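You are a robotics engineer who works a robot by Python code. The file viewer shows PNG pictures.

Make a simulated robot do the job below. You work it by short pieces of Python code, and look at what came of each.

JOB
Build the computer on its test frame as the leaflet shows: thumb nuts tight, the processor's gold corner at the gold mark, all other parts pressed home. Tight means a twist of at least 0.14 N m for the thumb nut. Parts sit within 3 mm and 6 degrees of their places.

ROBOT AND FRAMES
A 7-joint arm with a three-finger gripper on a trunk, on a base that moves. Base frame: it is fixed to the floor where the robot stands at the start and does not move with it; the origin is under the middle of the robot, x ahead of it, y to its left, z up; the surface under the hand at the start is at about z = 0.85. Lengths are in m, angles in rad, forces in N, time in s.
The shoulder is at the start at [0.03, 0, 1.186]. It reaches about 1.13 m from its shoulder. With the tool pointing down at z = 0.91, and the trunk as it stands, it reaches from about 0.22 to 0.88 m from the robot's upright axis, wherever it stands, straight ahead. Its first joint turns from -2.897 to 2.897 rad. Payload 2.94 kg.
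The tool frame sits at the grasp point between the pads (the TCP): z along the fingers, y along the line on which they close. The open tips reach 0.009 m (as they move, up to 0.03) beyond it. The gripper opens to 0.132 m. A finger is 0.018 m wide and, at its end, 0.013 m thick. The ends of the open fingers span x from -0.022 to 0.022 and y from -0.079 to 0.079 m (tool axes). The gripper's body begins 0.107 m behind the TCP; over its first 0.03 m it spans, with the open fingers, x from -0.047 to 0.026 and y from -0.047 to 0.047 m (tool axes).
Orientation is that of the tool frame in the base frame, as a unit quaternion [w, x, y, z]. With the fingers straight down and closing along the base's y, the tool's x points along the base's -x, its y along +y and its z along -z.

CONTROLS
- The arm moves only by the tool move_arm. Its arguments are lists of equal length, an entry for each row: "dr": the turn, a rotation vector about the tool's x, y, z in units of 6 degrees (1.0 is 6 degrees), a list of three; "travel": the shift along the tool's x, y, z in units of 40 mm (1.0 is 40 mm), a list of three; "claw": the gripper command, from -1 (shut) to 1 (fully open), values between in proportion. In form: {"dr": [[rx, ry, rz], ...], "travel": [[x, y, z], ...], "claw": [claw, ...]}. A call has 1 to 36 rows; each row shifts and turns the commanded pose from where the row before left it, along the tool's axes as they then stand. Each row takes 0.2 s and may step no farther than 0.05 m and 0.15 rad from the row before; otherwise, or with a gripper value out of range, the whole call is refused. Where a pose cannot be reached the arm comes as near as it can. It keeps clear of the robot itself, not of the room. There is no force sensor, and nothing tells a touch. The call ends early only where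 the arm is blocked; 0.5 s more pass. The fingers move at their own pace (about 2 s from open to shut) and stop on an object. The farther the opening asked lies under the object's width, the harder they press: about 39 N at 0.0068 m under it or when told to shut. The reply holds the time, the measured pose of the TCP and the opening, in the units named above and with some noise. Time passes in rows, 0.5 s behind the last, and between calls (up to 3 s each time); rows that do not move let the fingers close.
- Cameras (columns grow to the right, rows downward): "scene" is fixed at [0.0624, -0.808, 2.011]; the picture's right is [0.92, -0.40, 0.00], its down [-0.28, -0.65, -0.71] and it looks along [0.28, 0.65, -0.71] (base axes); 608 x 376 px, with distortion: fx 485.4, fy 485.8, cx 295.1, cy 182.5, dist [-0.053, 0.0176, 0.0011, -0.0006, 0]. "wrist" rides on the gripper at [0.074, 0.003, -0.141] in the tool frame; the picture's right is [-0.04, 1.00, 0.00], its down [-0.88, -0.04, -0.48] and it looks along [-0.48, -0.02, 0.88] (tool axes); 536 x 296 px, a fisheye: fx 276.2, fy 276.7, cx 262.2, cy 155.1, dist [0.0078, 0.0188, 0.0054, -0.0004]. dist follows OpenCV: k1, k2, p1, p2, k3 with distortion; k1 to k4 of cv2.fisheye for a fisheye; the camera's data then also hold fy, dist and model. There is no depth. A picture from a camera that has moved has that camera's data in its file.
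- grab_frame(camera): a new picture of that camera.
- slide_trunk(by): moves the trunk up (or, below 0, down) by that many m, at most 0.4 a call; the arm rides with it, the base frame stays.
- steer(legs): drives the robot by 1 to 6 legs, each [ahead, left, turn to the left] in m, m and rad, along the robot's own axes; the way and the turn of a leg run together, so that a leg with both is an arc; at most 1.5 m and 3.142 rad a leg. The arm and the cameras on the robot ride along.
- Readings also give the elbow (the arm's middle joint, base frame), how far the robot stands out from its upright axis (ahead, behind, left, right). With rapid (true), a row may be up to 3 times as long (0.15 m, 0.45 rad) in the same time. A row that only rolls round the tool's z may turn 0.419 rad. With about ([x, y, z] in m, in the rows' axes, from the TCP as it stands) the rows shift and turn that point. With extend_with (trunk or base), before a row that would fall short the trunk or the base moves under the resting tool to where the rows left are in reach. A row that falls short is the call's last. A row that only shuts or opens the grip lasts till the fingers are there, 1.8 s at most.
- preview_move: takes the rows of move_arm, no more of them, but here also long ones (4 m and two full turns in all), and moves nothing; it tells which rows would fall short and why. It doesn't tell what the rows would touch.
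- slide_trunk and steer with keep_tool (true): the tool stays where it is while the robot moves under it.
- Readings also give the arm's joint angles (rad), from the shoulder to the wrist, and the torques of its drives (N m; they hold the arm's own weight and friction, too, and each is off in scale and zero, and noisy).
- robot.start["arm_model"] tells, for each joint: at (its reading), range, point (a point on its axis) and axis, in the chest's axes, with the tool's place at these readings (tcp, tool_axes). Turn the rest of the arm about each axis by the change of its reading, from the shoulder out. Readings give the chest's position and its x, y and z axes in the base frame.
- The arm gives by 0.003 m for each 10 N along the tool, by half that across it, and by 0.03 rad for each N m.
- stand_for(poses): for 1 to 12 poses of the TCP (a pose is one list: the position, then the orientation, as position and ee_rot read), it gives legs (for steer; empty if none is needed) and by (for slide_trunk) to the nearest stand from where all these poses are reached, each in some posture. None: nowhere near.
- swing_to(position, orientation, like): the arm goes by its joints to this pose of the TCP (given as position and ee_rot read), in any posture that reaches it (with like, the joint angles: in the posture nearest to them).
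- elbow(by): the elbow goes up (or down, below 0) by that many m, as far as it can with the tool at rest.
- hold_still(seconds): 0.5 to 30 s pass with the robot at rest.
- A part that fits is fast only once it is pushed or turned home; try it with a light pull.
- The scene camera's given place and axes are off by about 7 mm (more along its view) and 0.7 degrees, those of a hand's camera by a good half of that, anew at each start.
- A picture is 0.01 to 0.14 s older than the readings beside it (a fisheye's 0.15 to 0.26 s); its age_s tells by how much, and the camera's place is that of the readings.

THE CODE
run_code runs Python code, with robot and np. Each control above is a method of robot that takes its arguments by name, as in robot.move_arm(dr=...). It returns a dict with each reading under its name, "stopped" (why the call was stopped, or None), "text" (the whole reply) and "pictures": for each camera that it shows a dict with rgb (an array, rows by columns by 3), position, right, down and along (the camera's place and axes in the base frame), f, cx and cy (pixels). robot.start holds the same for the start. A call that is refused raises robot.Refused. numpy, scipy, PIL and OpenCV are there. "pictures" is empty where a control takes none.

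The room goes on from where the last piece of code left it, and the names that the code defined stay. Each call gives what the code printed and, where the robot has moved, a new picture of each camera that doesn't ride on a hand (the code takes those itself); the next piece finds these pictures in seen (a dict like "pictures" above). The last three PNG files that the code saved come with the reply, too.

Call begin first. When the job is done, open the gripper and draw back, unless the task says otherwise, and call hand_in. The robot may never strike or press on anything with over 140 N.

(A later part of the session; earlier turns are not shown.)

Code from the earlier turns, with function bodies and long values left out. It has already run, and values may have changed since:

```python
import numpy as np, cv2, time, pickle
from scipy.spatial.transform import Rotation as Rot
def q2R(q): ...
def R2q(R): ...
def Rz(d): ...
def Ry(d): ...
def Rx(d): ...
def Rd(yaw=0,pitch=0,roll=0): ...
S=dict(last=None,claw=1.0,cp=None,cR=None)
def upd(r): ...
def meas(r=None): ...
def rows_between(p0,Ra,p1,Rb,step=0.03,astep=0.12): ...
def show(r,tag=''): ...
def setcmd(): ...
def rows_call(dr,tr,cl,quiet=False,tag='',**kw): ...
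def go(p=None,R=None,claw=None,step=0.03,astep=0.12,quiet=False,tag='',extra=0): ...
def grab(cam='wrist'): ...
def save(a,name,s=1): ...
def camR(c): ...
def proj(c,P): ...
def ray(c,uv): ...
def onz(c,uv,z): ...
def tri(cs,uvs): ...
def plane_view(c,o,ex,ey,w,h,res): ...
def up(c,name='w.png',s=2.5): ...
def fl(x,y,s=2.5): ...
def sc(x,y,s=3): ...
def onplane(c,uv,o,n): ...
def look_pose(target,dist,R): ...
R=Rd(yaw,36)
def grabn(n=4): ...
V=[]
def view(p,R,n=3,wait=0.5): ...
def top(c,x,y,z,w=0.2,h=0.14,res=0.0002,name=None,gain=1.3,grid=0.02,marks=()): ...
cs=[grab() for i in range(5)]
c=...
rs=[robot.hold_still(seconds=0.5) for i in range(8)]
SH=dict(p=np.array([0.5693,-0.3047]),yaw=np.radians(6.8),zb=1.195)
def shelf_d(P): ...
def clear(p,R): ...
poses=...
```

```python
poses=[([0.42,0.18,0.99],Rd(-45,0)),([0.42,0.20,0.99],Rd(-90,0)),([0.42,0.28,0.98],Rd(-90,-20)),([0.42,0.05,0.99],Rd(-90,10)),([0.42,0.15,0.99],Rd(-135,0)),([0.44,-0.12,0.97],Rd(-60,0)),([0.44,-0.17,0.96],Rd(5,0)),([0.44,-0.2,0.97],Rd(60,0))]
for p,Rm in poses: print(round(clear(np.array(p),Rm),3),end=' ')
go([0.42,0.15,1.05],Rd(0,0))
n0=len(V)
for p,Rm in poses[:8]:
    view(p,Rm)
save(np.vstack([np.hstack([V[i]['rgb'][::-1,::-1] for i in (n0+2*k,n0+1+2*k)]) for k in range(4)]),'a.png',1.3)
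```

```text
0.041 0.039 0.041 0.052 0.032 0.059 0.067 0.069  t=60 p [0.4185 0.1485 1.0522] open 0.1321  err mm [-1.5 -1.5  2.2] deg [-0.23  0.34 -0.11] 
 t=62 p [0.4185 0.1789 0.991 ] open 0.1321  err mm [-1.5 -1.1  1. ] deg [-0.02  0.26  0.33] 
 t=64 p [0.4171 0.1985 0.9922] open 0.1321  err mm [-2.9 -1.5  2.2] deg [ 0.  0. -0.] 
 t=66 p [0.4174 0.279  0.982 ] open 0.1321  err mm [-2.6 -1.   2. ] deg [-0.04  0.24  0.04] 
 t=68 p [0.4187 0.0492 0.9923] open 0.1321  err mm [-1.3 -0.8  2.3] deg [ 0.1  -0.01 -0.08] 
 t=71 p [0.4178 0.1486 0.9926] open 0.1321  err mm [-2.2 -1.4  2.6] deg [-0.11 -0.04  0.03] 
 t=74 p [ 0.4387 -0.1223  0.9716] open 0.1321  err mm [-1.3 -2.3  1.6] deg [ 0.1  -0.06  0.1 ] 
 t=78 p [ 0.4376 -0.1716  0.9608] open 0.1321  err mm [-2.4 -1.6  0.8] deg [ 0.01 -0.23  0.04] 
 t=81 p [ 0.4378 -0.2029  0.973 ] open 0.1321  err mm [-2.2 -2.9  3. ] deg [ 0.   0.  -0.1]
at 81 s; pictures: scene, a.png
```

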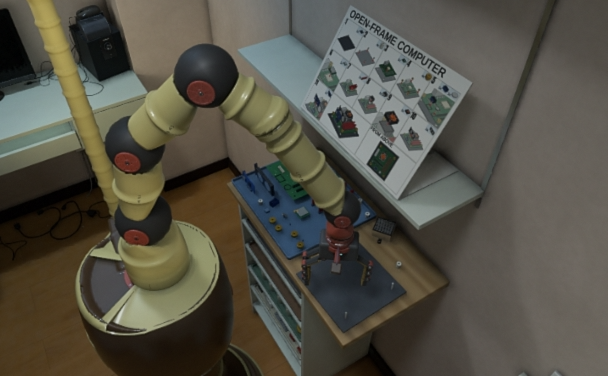

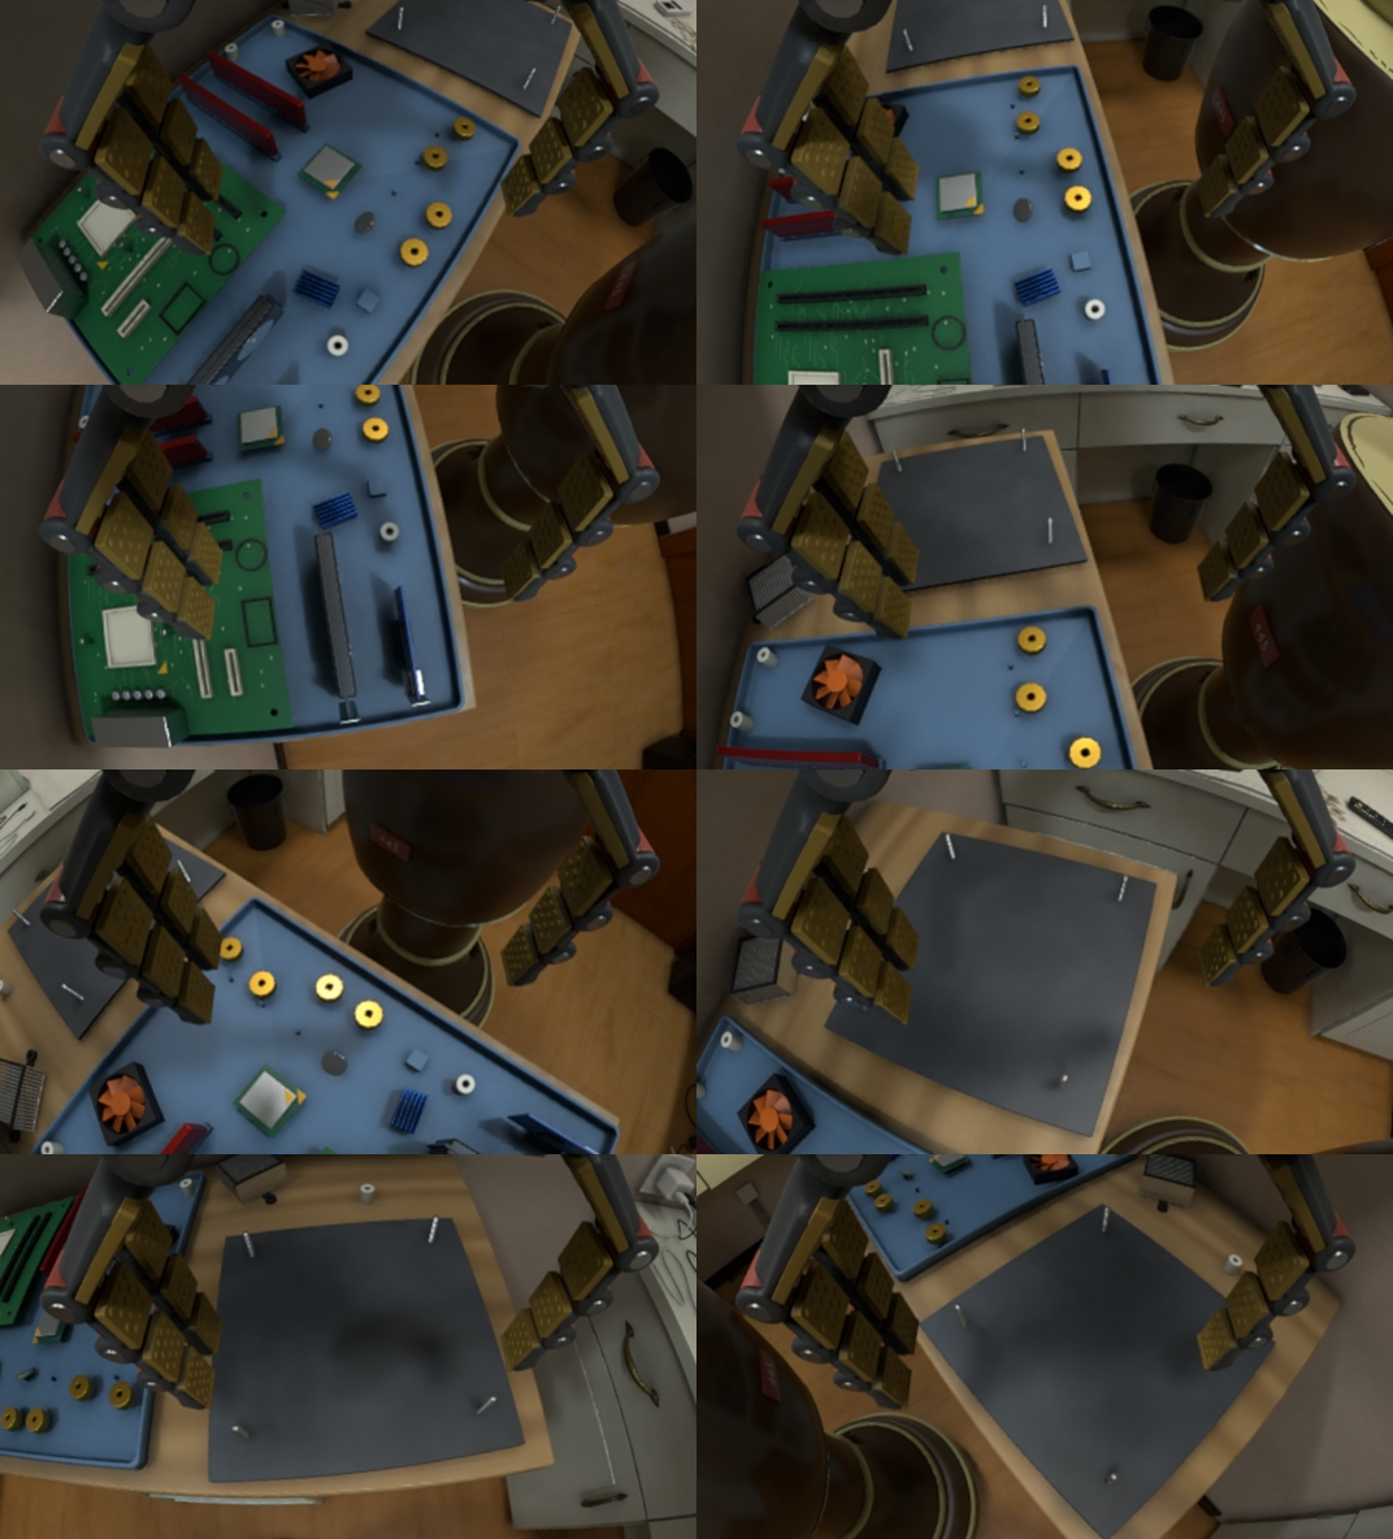

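```python
from scipy.optimize import least_squares
from scipy import ndimage as ndi
# finger mask (open), in flipped 2.5x picture coords
def polymask(polys):
    m=np.zeros((740,1340),np.uint8)
    for p in polys: cv2.fillPoly(m,[np.array(p,np.int32)],1)
    return cv2.resize(m,(536,296),interpolation=cv2.INTER_NEAREST)[::-1,::-1].copy()
FM=polymask([[(195,0),(380,0),(300,80),(335,170),(385,260),(432,320),(425,385),(415,495),(360,490),(260,440),(180,380),(75,295),(115,180)],[(1075,0),(1200,0),(1272,180),(1240,230),(1180,300),(1110,365),(1030,415),(975,420),(960,345),(1020,270),(1075,200),(1120,125)]])
FM=cv2.dilate(FM,np.ones((9,9),np.uint8))
def blob(c,P,sig,ch,search=0.005,res=0.0002,mask=FM):
    uv=proj(c,P)
    if not(8<uv[0]<527 and 8<uv[1]<287) or (mask is not None and mask[int(uv[1]),int(uv[0])]): return None
    w=2*(search+5*sig)
    a=plane_view(c,P,[1,0,0],[0,1,0],w,w,res).astype(np.float32)@np.array(ch,np.float32)
    d=ndi.gaussian_filter(a,sig/res)-ndi.gaussian_filter(a,1.8*sig/res)
    N=a.shape[0];yy,xx=np.mgrid[:N,:N]-(N-1)/2
    dm=np.where(np.hypot(xx,yy)<search/res,d,-1e9)
    j,i=np.unravel_index(dm.argmax(),dm.shape)
    if np.hypot(xx[j,i],yy[j,i])>search/res-1.5: return None
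    dx=(d[j,i+1]-d[j,i-1])/2/(2*d[j,i]-d[j,i+1]-d[j,i-1]);dy=(d[j+1,i]-d[j-1,i])/2/(2*d[j,i]-d[j+1,i]-d[j-1,i])
    Q=np.array(P)+np.array([(xx[j,i]+dx)*res,(yy[j,i]+dy)*res,0])
    return proj(c,Q),d[j,i]
DARK=[-.4,-.5,-.1];GOLD=[1,0,-1];WHITE=[.33,.33,.33]
def initf(uv1,uv2): return tri([V[1],V[2]],[fl(*uv1),fl(*uv2)])[0]
F={'n1':[initf((467,584),(890,566)),0.0018,DARK],'n2':[initf((559,573),(973,545)),0.0018,DARK],'n3':[initf((663,486),(1041,459)),0.0018,DARK],'n4':[initf((778,485),(1123,453)),0.0018,DARK],
's1':[initf((270,584),(665,595)),0.0016,DARK],'s2':[initf((592,76),(866,72)),0.0016,DARK],'s3':[initf((696,81),(962,87)),0.0016,DARK],
'g1':[initf((468,404),(849,391)),0.002,GOLD],'g2':[initf((477,387),(859,373)),0.002,GOLD],'h2':[initf((392,114),(674,92)),0.0018,DARK]}
zb=F['h2'][0][2]
F['h1']=[onz(V[2],fl(729,337),zb),0.0018,DARK];F['gm']=[onz(V[2],fl(453,226),zb),0.002,GOLD];F['h3']=[onz(V[2],fl(397,132),zb),0.0018,DARK];F['h4']=[onz(V[13],fl(274,712-384.8,1.3),zb),0.0018,DARK]
F['s4']=[tri([V[0],V[1]],[fl(736,98),fl(1011,110)])[0],0.0016,DARK]
for k,v in F.items(): print(k,v[0])
def collect(cams,search):
    obs=[]
    for k,(P,sig,ch) in F.items():
        for i,c in enumerate(cams):
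            b=blob(c,P,sig,ch,search)
            if b is not None and b[1]>2.0: obs.append((k,i,b[0],b[1]))
    return obs
obs=collect(V,0.006);print(len(obs))
def corr(c,x,e=None):
    "apply mount correction x (cam axes: shift, rotvec) and per-view e"
    d=dict(c);Rc=camR(c); U,_,Vt=np.linalg.svd(Rc);Rc=U@Vt
    x=np.array(x)+(0 if e is None else e)
    d['position']=c['position']+Rc@x[:3];Rn=Rc@Rot.from_rotvec(x[3:]).as_matrix()
    d['right'],d['down'],d['along']=Rn.T;return d
def ba(obs,cams,pv=None):
    ks=list(F);nv=len(cams)
    def res(x):
        Ps=x[6:6+3*len(ks)].reshape(-1,3)
        E=x[6+3*len(ks):].reshape(-1,6) if pv else np.zeros((nv,6))
        cc=[corr(c,x[:6],E[i]) for i,c in enumerate(cams)]
        r=[(proj(cc[i],Ps[ks.index(k)])-uv)/0.15 for k,i,uv,_ in obs]
        r=np.concatenate(r)
        pr=[x[:3]/0.005,x[3:6]/0.01,(Ps-np.array([F[k][0] for k in ks])).ravel()/0.05]
        if pv: pr+=[(E[:,:3]/pv[0]).ravel(),(E[:,3:]/pv[1]).ravel()]
        return np.concatenate([r]+pr)
    x0=np.concatenate([np.zeros(6)]+[F[k][0] for k in ks]+([np.zeros(6*nv)] if pv else []))
    s=least_squares(res,x0,loss='soft_l1',f_scale=2,x_scale=0.001,max_nfev=30)
    r=s.fun[:2*len(obs)].reshape(-1,2)*0.15
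    return s.x,r,s
x,r_,s_=ba(obs,V);print(x[:6],np.median(np.linalg.norm(r_,axis=1)))
for j,k in enumerate(F): F[k][0]=x[6+3*j:9+3*j]
obs=collect([corr(c,x[:6]) for c in V],0.003);print(len(obs))
x,r_,s_=ba(obs,V);print(x[:6],np.median(np.linalg.norm(r_,axis=1)))
for j,k in enumerate(F): F[k][0]=x[6+3*j:9+3*j];print(k,F[k][0],sum(o_[0]==k for o_ in obs))
for i in range(len(V)):
    m=[j for j,o_ in enumerate(obs) if o_[1]==i]
    if m: print(i,len(m),r_[m].mean(0),r_[m].std(0))
```

```text
n1 [0.3897 0.1371 0.873 ]
n2 [0.3945 0.0994 0.8729]
n3 [0.4296 0.0571 0.8721]
n4 [0.428  0.0099 0.8719]
s1 [0.3842 0.227  0.8767]
s2 [0.6825 0.0931 0.8743]
s3 [0.6725 0.0305 0.875 ]
g1 [0.4697 0.143  0.8701]
g2 [0.4762 0.1382 0.8742]
h2 [0.656  0.2138 0.8799]
h1 [0.4919 0.1955 0.8799]
gm [0.5616 0.3282 0.8799]
h3 [0.6364 0.3755 0.8799]
h4 [0.4786 0.3668 0.8799]
s4 [ 0.6632 -0.1744  0.8682]
93
[-0.0002 -0.      0.0066  0.0069  0.0016 -0.0108] 0.4619882939606715
81
[ 0.0013 -0.0006  0.0071  0.0057 -0.0013 -0.0108] 0.3097045549737164
n1 [0.3908 0.1368 0.8659] 5
n2 [0.3957 0.0991 0.8659] 6
n3 [0.4311 0.0571 0.8658] 6
n4 [0.4298 0.0109 0.8663] 6
s1 [0.3845 0.2269 0.8678] 7
s2 [0.6845 0.0955 0.8664] 5
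s3 [0.6747 0.0334 0.8668] 7
g1 [0.4709 0.1436 0.8617] 7
g2 [0.4778 0.1386 0.867 ] 10
h2 [0.6566 0.2162 0.871 ] 5
h1 [0.4908 0.1955 0.8775] 5
gm [0.5655 0.332  0.8675] 2
h3 [0.6336 0.377  0.8734] 2
h4 [0.4792 0.3704 0.8653] 4
s4 [ 0.6636 -0.171   0.8631] 4
0 7 [0.1981 0.3695] [0.0729 0.1501]
1 11 [-0.3712 -0.333 ] [0.2507 0.1916]
2 13 [-0.158 -0.064] [0.3467 0.1326]
3 11 [0.1721 0.2606] [0.0762 0.1904]
4 8 [-0.0227 -0.1284] [0.1968 0.1769]
5 8 [ 0.1417 -0.0177] [0.213  0.1906]
7 3 [0.125  0.0862] [0.5276 1.0519]
8 3 [-0.7358  0.027 ] [1.3055 0.8233]
9 1 [-0.0397  0.0096] [0. 0.]
10 2 [-0.7271  1.4143] [0.1139 0.9153]
11 1 [0.9103 0.16  ] [0. 0.]
12 1 [0.9514 0.8674] [0. 0.]
13 2 [0.1167 0.0423] [1.211  0.0034]
14 2 [-0.1361  0.1468] [0.3957 0.4305]
17 8 [ 0.0086 -0.1756] [0.1819 0.1561]
at 81 s; pictures: none, as the robot has not moved
```

```python
def over(c,pts,s=2.5,gain=1.2,lines=(),crop=None):
    a=np.clip(c['rgb'][::-1,::-1]*gain,0,255).astype(np.uint8)
    x0,y0,x1,y1=crop or (0,0,536,296)
    a=cv2.resize(a[y0:y1,x0:x1],None,fx=s,fy=s,interpolation=cv2.INTER_CUBIC)
    f=lambda P:((np.array([535,295])-proj(c,P)-[x0,y0]+.5)*s-.5)
    for P in pts:
        u=f(P);cv2.drawMarker(a,(int(round(u[0])),int(round(u[1]))),(255,0,255),cv2.MARKER_CROSS,9,1)
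    for L in lines:
        cv2.polylines(a,[(f(np.array(L))*16).astype(np.int32)],False,(255,0,255),1,cv2.LINE_AA,4)
    return a
pts=[v[0] for v in F.values()]
save(over(corr(V[7],x[:6]),pts),'a.png');save(over(corr(V[12],x[:6]),pts),'b.png');save(over(corr(V[15],x[:6]),pts),'c.png')
for c in V:
    p,Rm=meas(c['r']); print(Rm.T@(c['position']-p), Rm.T@c['along'],Rm.T@c['right'])
```

```text
[ 0.0723  0.0039 -0.1406] [-0.4739 -0.0219  0.8803] [-0.0464  0.9989 -0.0001]
[ 0.0727  0.0039 -0.1404] [-0.4746 -0.0224  0.8799] [-0.0475  0.9988 -0.0002]
[ 0.0732  0.0051 -0.1406] [-0.4756 -0.022   0.8794] [-0.0441  0.999   0.0012]
[ 0.0738  0.0032 -0.1404] [-0.4725 -0.0207  0.8811] [-0.0436  0.999   0.0002]
[ 0.0732  0.0033 -0.1394] [-0.4756 -0.0208  0.8795] [-0.0428  0.9991  0.0005]
[ 0.0728  0.0035 -0.1418] [-0.4731 -0.0217  0.8806] [-0.0452  0.999   0.0002]
[ 0.0722  0.0017 -0.14  ] [-0.4738 -0.0204  0.8804] [-0.0431  0.9991 -0.0001]
[ 0.0722  0.0023 -0.1397] [-0.4751 -0.02    0.8797] [-0.0438  0.9991 -0.001 ]
[ 0.0731  0.0031 -0.1395] [-0.4737 -0.0206  0.8805] [-0.0429  0.9992  0.0004]
[ 0.0737  0.0025 -0.1401] [-0.475  -0.0208  0.8798] [-0.0426  0.9992  0.0006]
[ 0.0742  0.001  -0.1397] [-0.4756 -0.0207  0.8794] [-0.0424  0.9991  0.0005]
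[ 0.0732  0.0033 -0.1406] [-0.4752 -0.0217  0.8796] [-0.0469  0.999  -0.0007]
[ 0.0731  0.0058 -0.1403] [-0.4736 -0.023   0.8804] [-0.0465  0.9989  0.001 ]
[ 0.074   0.0046 -0.1398] [-0.4776 -0.0233  0.8782] [-0.043   0.9991  0.003 ]
[ 0.0746  0.0041 -0.1397] [-0.4745 -0.0194  0.8801] [-0.0438  0.9991 -0.0016]
[ 0.0745  0.004  -0.1414] [-0.4764 -0.0217  0.8789] [-0.0448  0.999   0.0004]
[ 0.0733  0.0035 -0.1413] [-0.4778 -0.0201  0.8782] [-0.0427  0.9991 -0.0004]
[ 0.0718  0.0034 -0.1415] [-0.4739 -0.0194  0.8804] [-0.042   0.9992 -0.0006]
[ 0.073   0.0027 -0.1397] [-0.477  -0.0213  0.8787] [-0.0443  0.999   0.0003]
at 81 s; pictures: a.png, b.png, c.png
```

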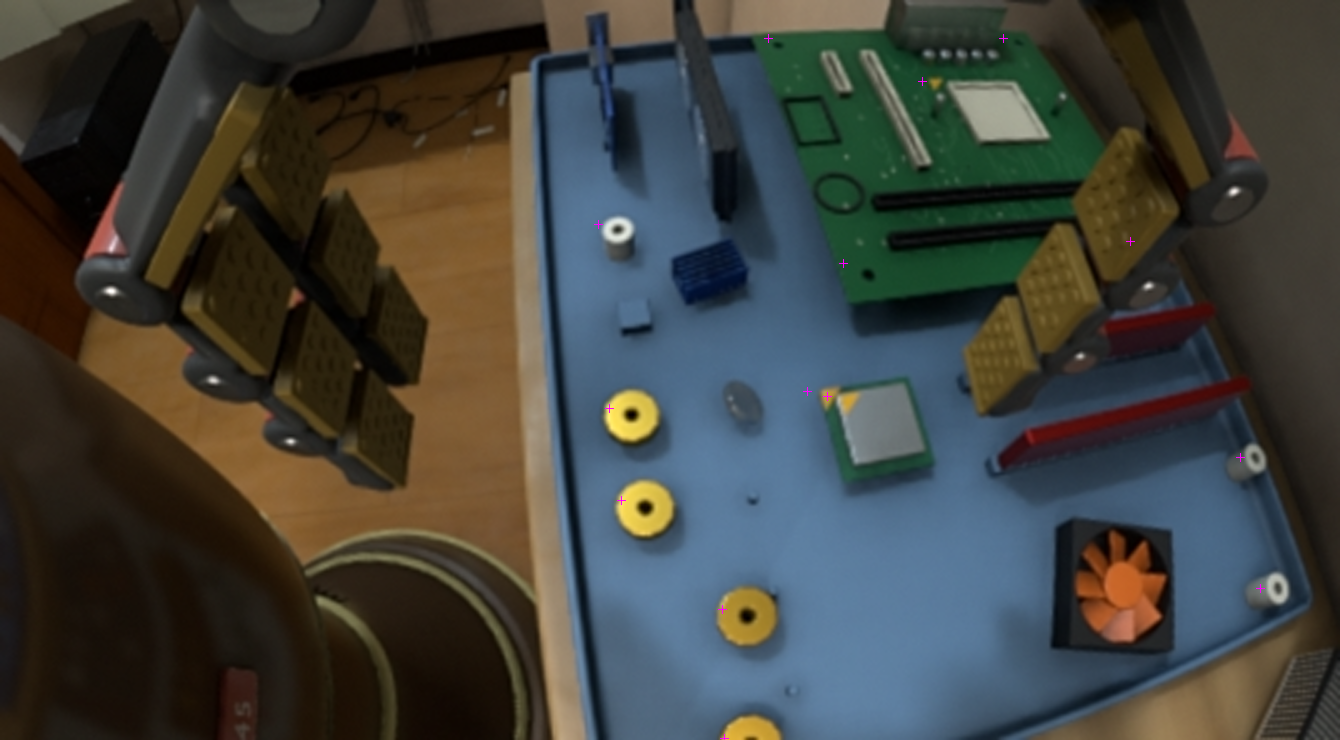

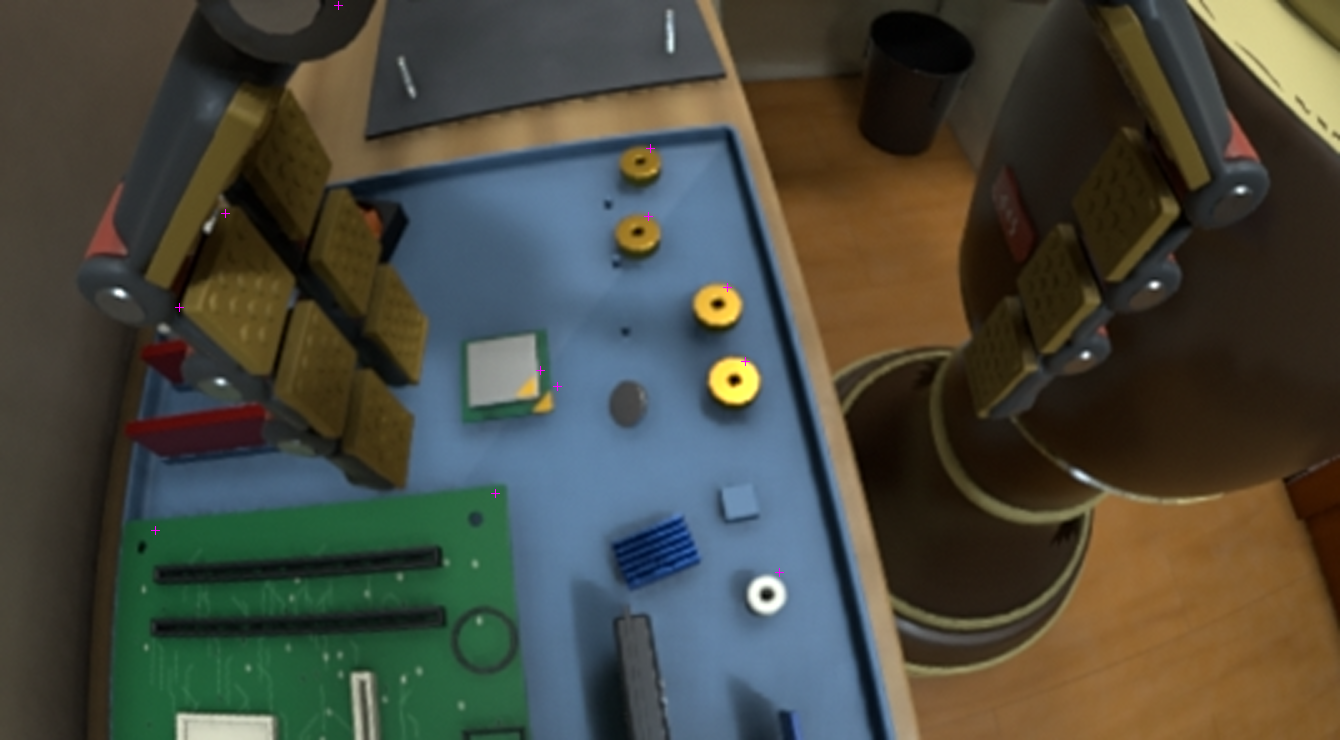

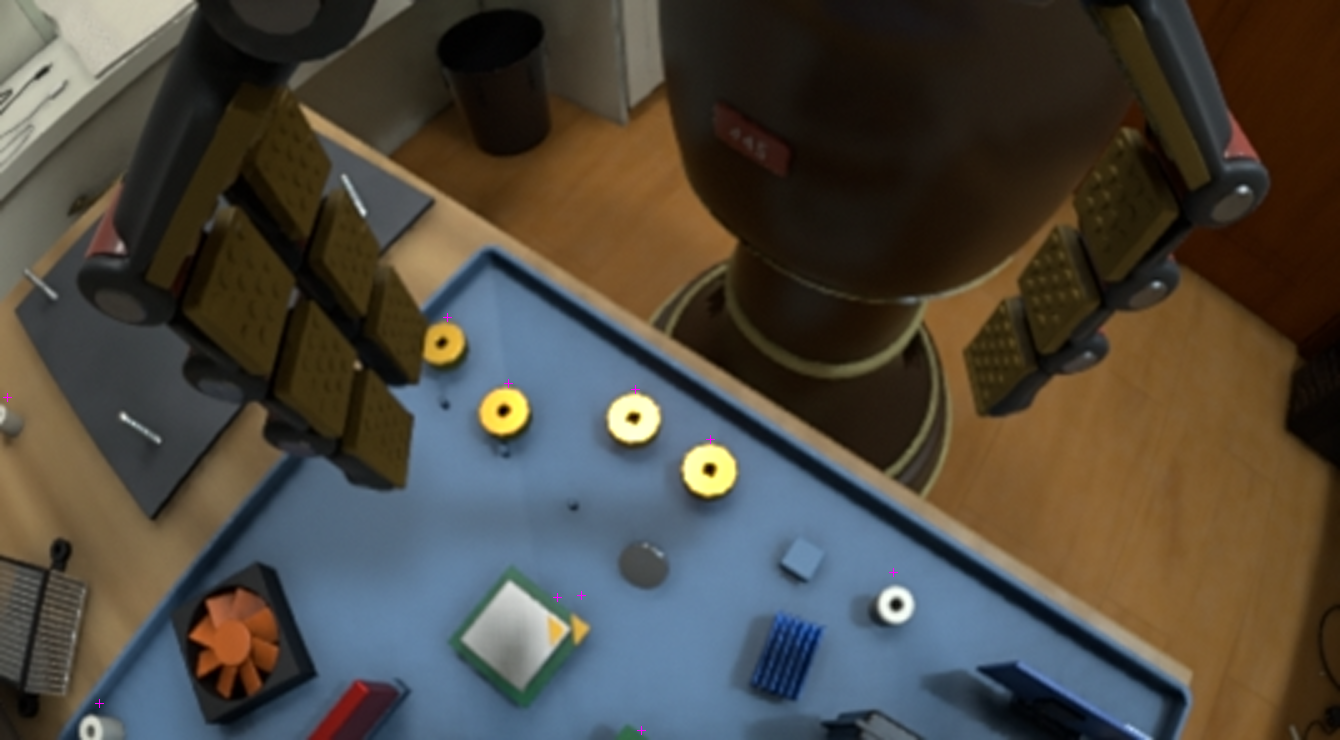

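```python
man={7:{'s1':(618,229),'n1':(632,414),'n2':(645,507),'n3':(747,615),'h1':(868,274),'h4':(777,45),'h3':(1018,42),'gm':(935,84),'s2':(1253,458),'s3':(1275,587)},
12:{'s1':(767,594),'n1':(734,380),'n2':(718,303),'n3':(637,232),'n4':(640,161),'h1':(476,519),'h2':(141,547)},
15:{'s1':(896,604),'n1':(709,469),'n2':(634,417),'n3':(504,410),'n4':(442,343),'s3':(92,728)}}
obs=[o_ for o_ in obs if o_[1] in(0,1,2,3,4,5,17) and o_[0]!='g1']+[(k,i,fl(*uv),1) for i,d in man.items() for k,uv in d.items()]
del F['g1'],F['g2']; obs=[o_ for o_ in obs if o_[0] in F]
for it in range(3):
    x,r_,s_=ba(obs,V);print(x[:6],np.median(np.linalg.norm(r_,axis=1)))
    for j,k in enumerate(F): F[k][0]=x[6+3*j:9+3*j]
    obs=collect([corr(c,x[:6]) for c in V],0.003);print(len(obs))
x,r_,s_=ba(obs,V)
for j,k in enumerate(F): print(k,F[k][0],sum(o_[0]==k for o_ in obs))
for i in range(len(V)):
    m=[j for j,o_ in enumerate(obs) if o_[1]==i]
    if m: print(i,len(m),r_[m].mean(0),r_[m].std(0))
```

```text
[ 0.0037  0.0046  0.0074 -0.0004 -0.0011 -0.0098] 0.35029280184589
134
[ 0.0034  0.0038  0.0078 -0.0031 -0.0002 -0.0091] 0.4027528799783168
134
[ 0.0034  0.0037  0.0079 -0.0032 -0.0001 -0.0091] 0.41178068360469067
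134
n1 [0.3976 0.1391 0.8686] 14
n2 [0.4023 0.1014 0.8684] 16
n3 [0.4377 0.0595 0.8683] 16
n4 [0.4365 0.0131 0.8684] 12
s1 [0.3916 0.2288 0.871 ] 13
s2 [0.6881 0.0982 0.8725] 9
s3 [0.6808 0.0356 0.8716] 12
h2 [0.6629 0.2182 0.8757] 9
h1 [0.5009 0.198  0.8748] 13
gm [0.5688 0.3321 0.875 ] 8
h3 [0.6408 0.379  0.8777] 4
h4 [0.4808 0.3642 0.8735] 3
s4 [ 0.6692 -0.1689  0.8675] 5
0 6 [0.401  0.1699] [0.1543 0.0862]
1 10 [-0.0477 -0.3522] [0.2815 0.2106]
2 11 [-0.2282  0.1721] [0.0995 0.1778]
3 9 [0.1556 0.5212] [0.1091 0.1589]
4 6 [-0.0419  0.3721] [0.0841 0.1399]
5 7 [0.0261 0.1677] [0.2172 0.2992]
6 9 [ 1.3692 -0.4011] [0.1729 0.1899]
7 10 [-0.2847 -0.9456] [0.2296 0.4111]
8 8 [-0.2606  0.0665] [0.2592 0.1647]
9 7 [ 0.5614 -0.0192] [0.4289 0.1127]
10 9 [0.734  0.4648] [0.2393 0.3046]
11 10 [ 0.0871 -0.0201] [0.1254 0.1182]
12 7 [-0.4897 -0.2063] [0.2671 0.1447]
13 4 [-0.089  -0.1199] [0.2861 0.3698]
14 5 [-0.4734  0.1339] [0.4091 0.2368]
15 5 [ 0.0614 -0.1899] [0.2129 0.1397]
16 1 [-0.6856 -0.3794] [0. 0.]
17 6 [-0.2436 -0.0831] [0.1435 0.0843]
18 4 [-0.0194  0.28  ] [0.0376 0.1374]
at 81 s; pictures: none, as the robot has not moved
```

```python
AM=robot.start['arm_model']
def fk(r,q=None,full=False):
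    q=np.array(r['joint angles'] if q is None else q); T=np.eye(4); pts=[]
    for i in range(7):
        a=np.array(AM['axis'][i]);a/=np.linalg.norm(a);pt=np.array(AM['point'][i])
        pts.append((T@np.r_[pt,1])[:3])
        Ri=Rot.from_rotvec(a*(q[i]-AM['at'][i])).as_matrix();Ti=np.eye(4);Ti[:3,:3]=Ri;Ti[:3,3]=pt-Ri@pt;T=T@Ti
    p=(T@np.r_[AM['tcp'],1])[:3];R=T[:3,:3]@np.array(AM['tool_axes']).T
    C=np.array(r['chest axes']).T; cp=np.array(r['chest position'])
    R=C@R;U,_,Vt=np.linalg.svd(R)
    if full: return cp+C@p,U@Vt,np.array([cp+C@k for k in pts])
    return cp+C@p,U@Vt
Mp=np.mean([meas(c['r'])[1].T@(c['position']-meas(c['r'])[0]) for c in V],0)
MR=Rot.from_matrix([meas(c['r'])[1].T@camR(c) for c in V]).mean().as_matrix()
print(Mp,MR)
def withpose(c,p,R,Mp_=None,MR_=None):
    d=dict(c);d['position']=p+R@(Mp if Mp_ is None else Mp_);d['right'],d['down'],d['along']=(R@(MR if MR_ is None else MR_)).T;return d
src={'cam':V,'tcp':[withpose(c,*meas(c['r'])) for c in V],'cmd':[withpose(c,c['cp'],c['cR']) for c in V],'fk':[withpose(c,*fk(c['r'])) for c in V]}
for n_,cams in src.items():
    x_,r_,s_=ba(obs,cams);print(n_,x_[:6],np.median(np.linalg.norm(r_,axis=1)),np.sqrt((r_**2).mean()),x_[6:9])
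for c in V:
    p,Rm=meas(c['r']);pf,Rf=fk(c['r']);Rc=camR(c)@MR.T;pc=c['position']-Rc@Mp
    f=lambda R:np.degrees(Rot.from_matrix(R@c['cR'].T).as_rotvec()).round(2)
    print(((p-c['cp'])*1e3).round(1),((pc-c['cp'])*1e3).round(1),((pf-c['cp'])*1e3).round(1),f(Rm),f(Rc),f(Rf))
```

```text
[ 0.0732  0.0034 -0.1403] [[-0.0441 -0.8789 -0.475 ]
 [ 0.999  -0.0387 -0.0212]
 [ 0.0002 -0.4755  0.8797]]
cam [ 0.0034  0.0037  0.0079 -0.0032 -0.0001 -0.0091] 0.409019931657716 0.48357921685487393 [0.3976 0.1391 0.8686]
tcp [ 0.0035  0.0036  0.0084 -0.0012 -0.     -0.0078] 0.47270877401837275 0.4350097079590544 [0.3969 0.1391 0.8675]
cmd [ 0.0035  0.0028  0.0083 -0.0034 -0.002  -0.0066] 0.49251350702453833 0.5537487959074089 [0.3985 0.1407 0.8654]
fk [ 0.003   0.0033  0.0084 -0.0003 -0.0022 -0.0085] 0.8571254919097868 0.73195629553857 [0.3939 0.1369 0.8684]
[-0.6 -2.9  1.4] [ 0.1 -2.5  1.6] [-4.  -4.1  4.4] [0.   0.   0.23] [0.02 0.06 0.1 ] [ 0.02 -0.2   0.11]
[-0.6 -0.7  3.3] [-0.1 -0.4  3.3] [-3.4 -2.2  4.3] [-0.11  0.    0.23] [-0.09  0.02  0.03] [-0.02 -0.21  0.09]
[-2.2 -2.5  0.8] [-2.1 -1.   1.1] [-5.9 -2.3  3.4] [-0.11  0.    0.11] [-0.17 -0.04  0.11] [-0.04 -0.15  0.09]
[-0.1 -1.7  1.9] [-1.1 -1.8  1.7] [-2.4 -3.1  5.7] [-0.11 -0.11  0.  ] [-0.11  0.04  0.03] [ 0.01 -0.21  0.03]
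[-0.9 -2.7  3.2] [-1.1 -2.8  2.4] [-2.3 -3.4  5.8] [ 0.02 -0.19  0.11] [ 0.03 -0.22  0.19] [ 0.04 -0.38  0.15]
[-2.1 -1.8  2.6] [-2.5 -1.8  3.9] [-4.5 -2.8  6. ] [ 0.04 -0.07  0.36] [0.06 0.05 0.3 ] [ 0.07 -0.09  0.28]
[-1.6 -1.8  2.6] [ 0.1 -2.4  2.1] [-5.3 -4.   4.9] [-0.26  0.02 -0.08] [-0.3   0.09 -0.02] [-0.13 -0.06 -0.07]
[-1.8 -1.7  2.7] [-0.9 -0.7  2.1] [-6.6 -3.9  3.6] [-0.24 -0.08  0.  ] [-0.24 -0.01  0.02] [-0.13 -0.06 -0.15]
[-0.4 -1.4  2.6] [-0.2 -1.8  1.7] [-5.4 -3.5  4.1] [-0.11  0.07 -0.09] [-0.19  0.08 -0.03] [-0.12 -0.03  0.04]
[-0.8 -0.8  1.9] [ 0.2 -0.6  1.6] [-5.9 -3.1  4.3] [-0.06  0.15  0.08] [-0.05  0.13  0.16] [0.05 0.06 0.12]
[-2.6 -1.4  2.4] [-1.  -3.3  1.8] [-6.  -3.9  4.7] [-0.04 -0.16  0.1 ] [-0.02 -0.19  0.2 ] [ 0.12 -0.36  0.21]
[-1.5 -1.1  1. ] [-1.6 -1.2  1.3] [-3.  -2.3  4. ] [-0.02  0.26  0.33] [0.   0.2  0.17] [0.07 0.03 0.22]
[-2.9 -1.5  2.2] [-0.8 -1.4  2.1] [-5.2 -3.2  5. ] [ 0.  0. -0.] [ 0.09  0.04 -0.14] [ 0.11 -0.13 -0.11]
[-2.6 -1.   2. ] [-1.8 -0.6  1.8] [-4.5 -2.4  3. ] [-0.04  0.24  0.04] [-0.21  0.38  0.17] [-0.08  0.18  0.02]
[-1.3 -0.8  2.3] [-0.4  0.5  1.4] [-3.9 -1.7  4.4] [ 0.1  -0.01 -0.08] [ 0.13 -0.11 -0.05] [ 0.32 -0.24 -0.05]
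[-2.2 -1.4  2.6] [-1.1 -1.   3.8] [-3.5 -3.3  5.2] [-0.11 -0.04  0.03] [-0.16  0.03 -0.01] [-0.08 -0.23 -0.04]
[-1.3 -2.3  1.6] [-0.9 -2.5  2.8] [-5.8 -4.   3. ] [ 0.1  -0.06  0.1 ] [-0.04 -0.17  0.18] [ 0.05 -0.3   0.19]
[-2.4 -1.6  0.8] [-1.2 -1.3  1.9] [-3.9 -4.4  4. ] [ 0.01 -0.23  0.04] [ 0.05 -0.15  0.16] [ 0.07 -0.42  0.08]
[-2.2 -2.9  3. ] [-1.3 -2.8  2.5] [-4.7 -4.3  3.9] [ 0.   0.  -0.1] [ 0.11 -0.07 -0.1 ] [ 0.22 -0.12 -0.03]
at 81 s; pictures: none, as the robot has not moved
```

```python
def avgpose(c):
    p,Rm=meas(c['r']);Rc=camR(c)@MR.T;U,_,Vt=np.linalg.svd(Rc);Rc=U@Vt;pc=c['position']-Rc@Mp
    return (p+pc)/2,Rot.from_matrix([Rm,Rc]).mean().as_matrix()
VA=[withpose(c,*avgpose(c)) for c in V]
x,r_,s_=ba(obs,VA);print(x[:6],np.median(np.linalg.norm(r_,axis=1)),np.sqrt((r_**2).mean()))
x,r_,s_=ba(obs,VA,pv=(0.0004,0.001));print(x[:6],np.median(np.linalg.norm(r_,axis=1)),np.sqrt((r_**2).mean()))
cov=np.linalg.inv(s_.jac.T@s_.jac);print(np.sqrt(np.diag(cov))[:9])
for j,k in enumerate(F): F[k][0]=x[6+3*j:9+3*j];print(k,F[k][0])
XM=x[:6].copy(); EV=x[6+3*len(F):].reshape(-1,6)
CP=Mp+MR@XM[:3]; CR=MR@Rot.from_rotvec(XM[3:]).as_matrix();print(CP,CR)
def cal(c):
    p,Rm=avgpose(c);d=withpose(c,p,Rm,CP,CR);d['tp']=p;d['tR']=Rm;return d
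VC=[corr(VA[i],XM,EV[i]) for i in range(len(V))]
def snap(n=3,wait=0.5):
    r=upd(robot.hold_still(seconds=wait))
    c=grabn(n); c['r']={k:v for k,v in r.items() if k!='pictures'}; c['cp']=S['cp'].copy(); c['cR']=S['cR'].copy(); c=cal(c); W.append(c); return c
W=[]
go([0.42,-0.15,1.05],Rd(0,0))
go([0.45,-0.13,1.08],Rd(7,55));S1=snap();up(S1,'a.png')
print(S['last']['text'])
go([0.44,-0.13,1.2],Rd(7,55));S2=snap();up(S2,'b.png')
```

```text
[ 0.0035  0.0036  0.008  -0.0025 -0.0003 -0.0083] 0.3231143616135489 0.33089995583476467
[ 0.0036  0.0042  0.0082 -0.0002 -0.0008 -0.0086] 0.087191100953211 0.09942777978576756
[0.0002 0.0004 0.0006 0.0005 0.0006 0.0008 0.0001 0.0002 0.0008]
n1 [0.3973 0.139  0.8679]
n2 [0.402  0.1013 0.8678]
n3 [0.4374 0.0593 0.8677]
n4 [0.4362 0.0129 0.8678]
s1 [0.3913 0.2289 0.8703]
s2 [0.6894 0.0978 0.8707]
s3 [0.681  0.0353 0.8704]
h2 [0.6633 0.2182 0.8743]
h1 [0.5008 0.1981 0.8743]
gm [0.5691 0.332  0.8741]
h3 [0.6429 0.3803 0.875 ]
h4 [0.482  0.3653 0.8709]
s4 [ 0.6697 -0.169   0.866 ]
[ 0.0654  0.0067 -0.1351] [[-0.0369 -0.8791 -0.4752]
 [ 0.9993 -0.0301 -0.0219]
 [ 0.005  -0.4756  0.8796]]
 t=83 p [ 0.4176 -0.1524  1.0533] open 0.1321  err mm [-2.4 -2.4  3.3] deg [-0.11  0.23 -0.23] 
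 t=86 p [ 0.4491 -0.1321  1.0814] open 0.1321  err mm [-0.9 -2.1  1.4] deg [-0.17  0.11 -0.23] 
time: 86.4
position: [0.4489, -0.1321, 1.0815]
ee_rot: [0.46, -0.053, 0.886, 0.026]
opening: 0.1321
joint angles: [0.674, -0.977, 1.36, 1.988, 1.588, 0.623, -2.124]
joint torques: [0.08, -3.93, -24.05, -12.0, 0.89, 1.47, 0.05]
elbow: [-0.0175, 0.0404, 1.5021]
trunk travel left (down, up): [-0.251, 0.289]
robot x, y, heading: [0.0044, 0.0011, 0.001]
stands out: [0.469, 0.27, 0.275, 0.27]
chest position: [0.0015, 0.0004, 1.1864]
chest axes: [[1.0, 0.0, -0.0012], [0.0, 1.0, -0.0007], [0.0012, 0.0007, 1.0]]
 t=88 p [ 0.4365 -0.1323  1.2018] open 0.1321  err mm [-3.5 -2.3  1.8] deg [-0.13  0.22 -0.08]
at 88 s; pictures: scene, a.png, b.png
```

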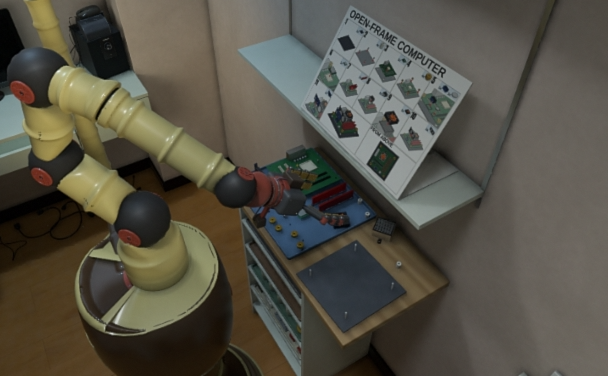

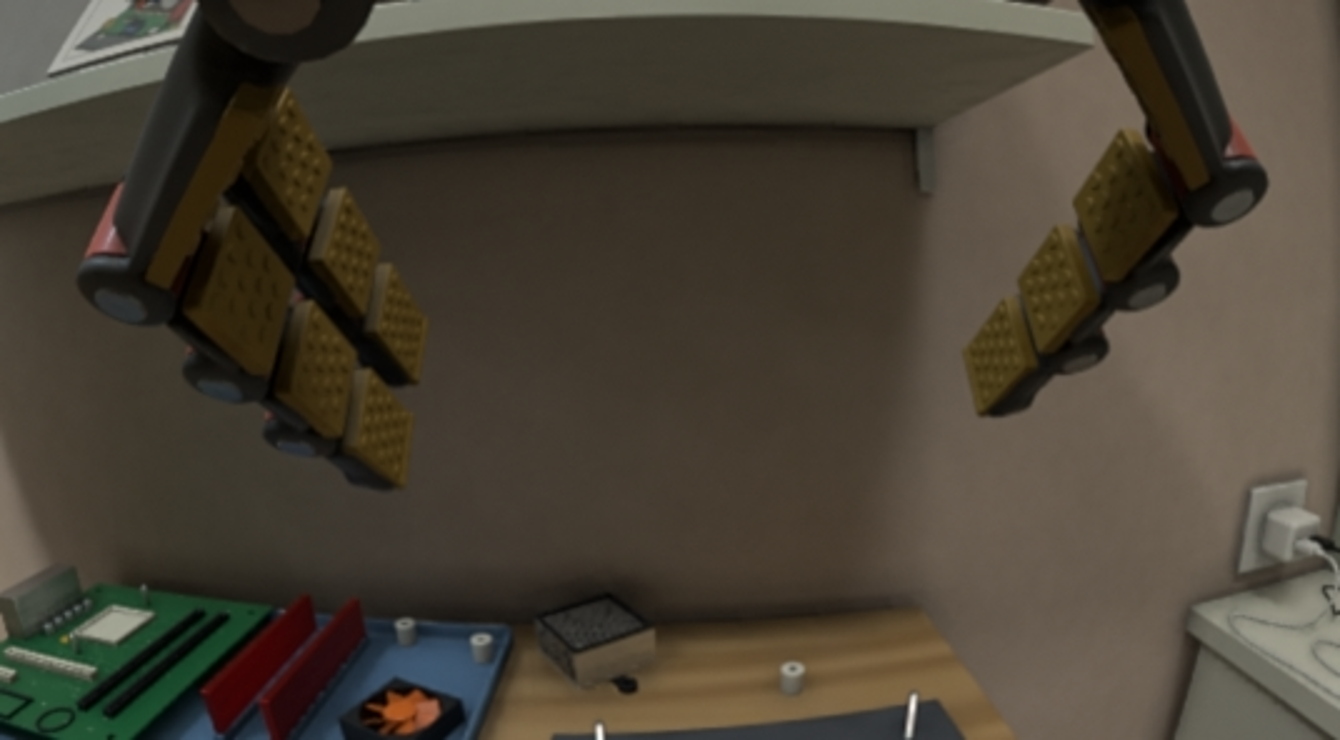

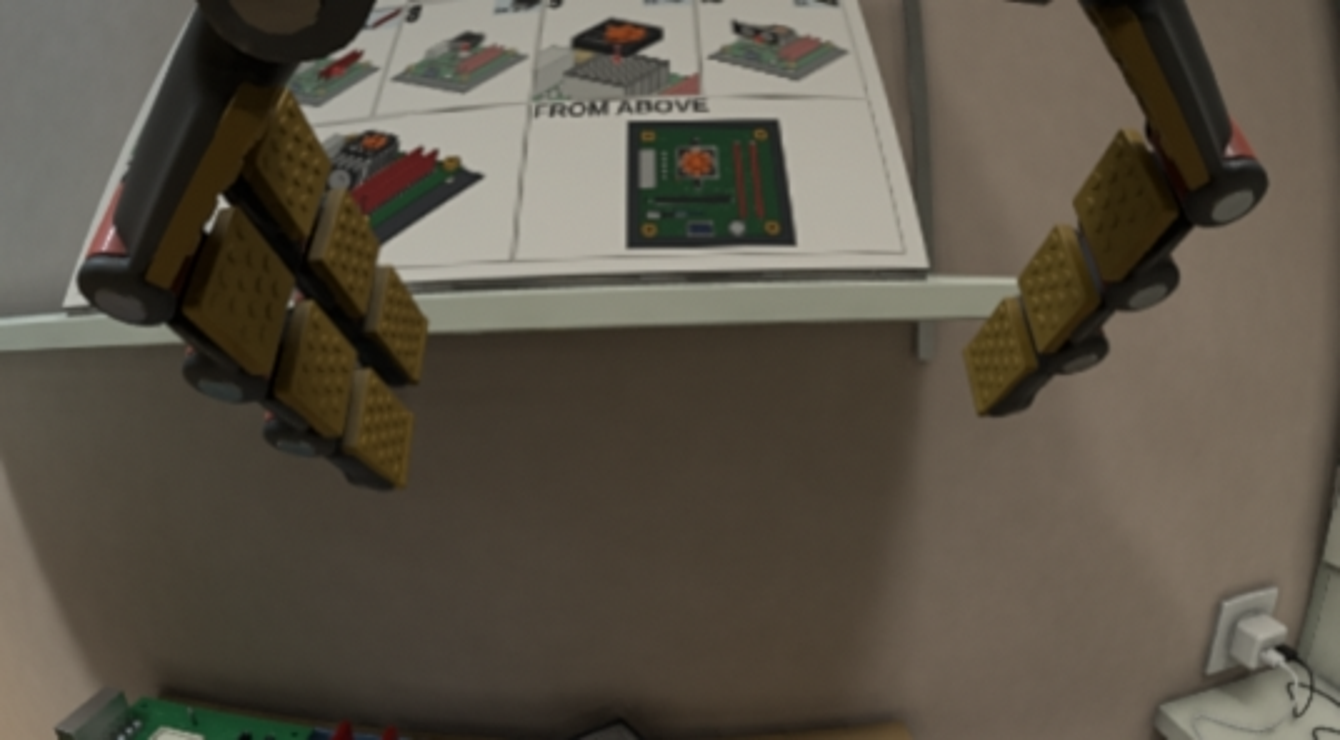

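```python
e1=[(900,22),(700,14),(500,27),(360,42),(150,85),(0,122)];e2=[(960,318),(700,323),(450,331),(150,343),(0,350)]
def pl(c,e):
    d=np.array([ray(c,fl(*u)) for u in e]);n=np.linalg.svd(d)[2][2];return n,n@c['position'],d@n
n1,d1,r1=pl(S1,e1);n2,d2,r2=pl(S2,e2);print(r1,r2)
for y in(-0.3,-0.24,-0.07,0.1,0.3):
    print(y,np.linalg.solve([n1,n2,[0,1,0]],[d1,d2,y]))
print(tri([S1,S2],[fl(926,194),fl(926,360)]))
go([0.40,-0.13,1.15],Rd(0,30))
r=upd(robot.swing_to(position=[0.42,-0.15,1.05],orientation=R2q(Rd(90,0)),like=[0.35,-0.04,0.4,2.0,0,0.75,-1.9]));print(r['text'])
```

```text
[ 0.0004  0.0018 -0.0026  0.0004 -0.0018  0.0023] [ 0.0002 -0.0004  0.0002  0.0001 -0.0001]
-0.3 [ 0.5781 -0.3     1.2044]
-0.24 [ 0.5711 -0.24    1.2045]
-0.07 [ 0.5513 -0.07    1.2046]
0.1 [0.5315 0.1    1.2047]
0.3 [0.5082 0.3    1.2049]
(array([ 0.7867, -0.2729,  1.1575]), [array([-0.4, -0. ]), array([0.4, 0. ])])
 t=90 p [ 0.3982 -0.1325  1.1532] open 0.1321  err mm [-1.8 -2.5  3.2] deg [-0.11 -0.02 -0.03] 
time: 92.2
position: [0.4204, -0.1508, 1.05]
ee_rot: [0.002, 0.708, -0.706, -0.001]
opening: 0.1321
joint angles: [0.372, -0.159, 0.663, 1.908, 0.002, 0.731, -1.946]
joint torques: [0.4, -17.21, -24.06, -10.33, -0.06, 0.04, -0.01]
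elbow: [0.1324, -0.0391, 1.6018]
trunk travel left (down, up): [-0.251, 0.289]
robot x, y, heading: [0.0044, 0.0011, 0.001]
stands out: [0.508, 0.27, 0.274, 0.27]
chest position: [0.0032, -0.0004, 1.2016]
chest axes: [[1.0, 0.0, -0.0029], [0.0, 1.0, 0.0001], [0.0029, -0.0001, 1.0]]
at 92 s; pictures: scene
```

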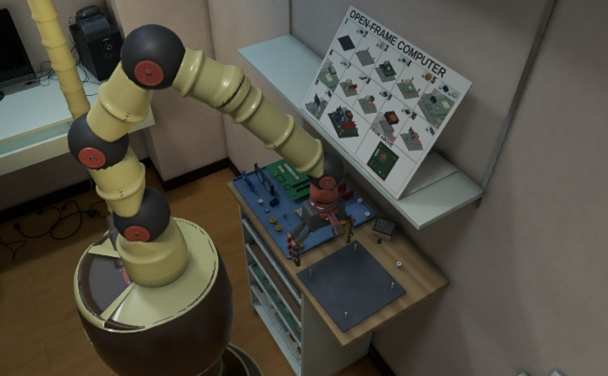

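```python
SH.update(p=np.array([0.5431,0.0]),yaw=np.radians(6.65),zb=1.2045)
S['cp']=np.array([0.42,-0.15,1.05]);S['cR']=Rd(90,0)
def claw(w,n=1,quiet=False):
    S['claw']=float(np.clip(2*w/0.132-1,-1,1))
    r=upd(robot.move_arm(dr=[[0,0,0]]*n,travel=[[0,0,0]]*n,claw=[S['claw']]*n))
    if not quiet: show(r,'claw %.4f'%w)
    return r
G={};GS={}
for w in (0.09,0.06,0.04,0.024,0.016,0.0):
    claw(w);G[w]=snap();GS[w]=grab('scene');print(S['last']['opening'])
save(np.vstack([np.hstack([G[w]['rgb'][::-1,::-1] for w in ws]) for ws in((0.09,0.06),(0.04,0.024),(0.016,0.0))])*1.3,'a.png',1.5)
save(np.vstack([np.hstack([GS[w]['rgb'][160:290,270:380] for w in ws]) for ws in((0.09,0.06,0.04),(0.024,0.016,0.0))])*1.5,'b.png',4.5)
```

```text
claw 0.0900 t=93 p [ 0.4204 -0.1508  1.0499] open 0.0896  err mm [ 0.4 -0.8 -0.1] deg [-0.16  0.32  0.16] 
0.0896
claw 0.0600 t=95 p [ 0.4205 -0.1504  1.0505] open 0.0596  err mm [ 0.5 -0.4  0.5] deg [-0.16 -0.16  0.  ] 
0.0596
claw 0.0400 t=96 p [ 0.4203 -0.1509  1.05  ] open 0.0395  err mm [ 0.3 -0.9  0. ] deg [-0.16  0.    0.  ] 
0.0395
claw 0.0240 t=98 p [ 0.4202 -0.1502  1.0502] open 0.0237  err mm [ 0.2 -0.2  0.2] deg [-0.16  0.    0.  ] 
0.0237
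claw 0.0160 t=99 p [ 0.4204 -0.1498  1.0497] open 0.0157  err mm [ 0.4  0.2 -0.3] deg [-0.16  0.16  0.16] 
0.0157
claw 0.0000 t=100 p [ 0.4198 -0.151   1.0506] open 0.0  err mm [-0.2 -1.   0.6] deg [-0.16  0.16  0.16] 
0.0
at 101 s; pictures: scene, a.png, b.png
```

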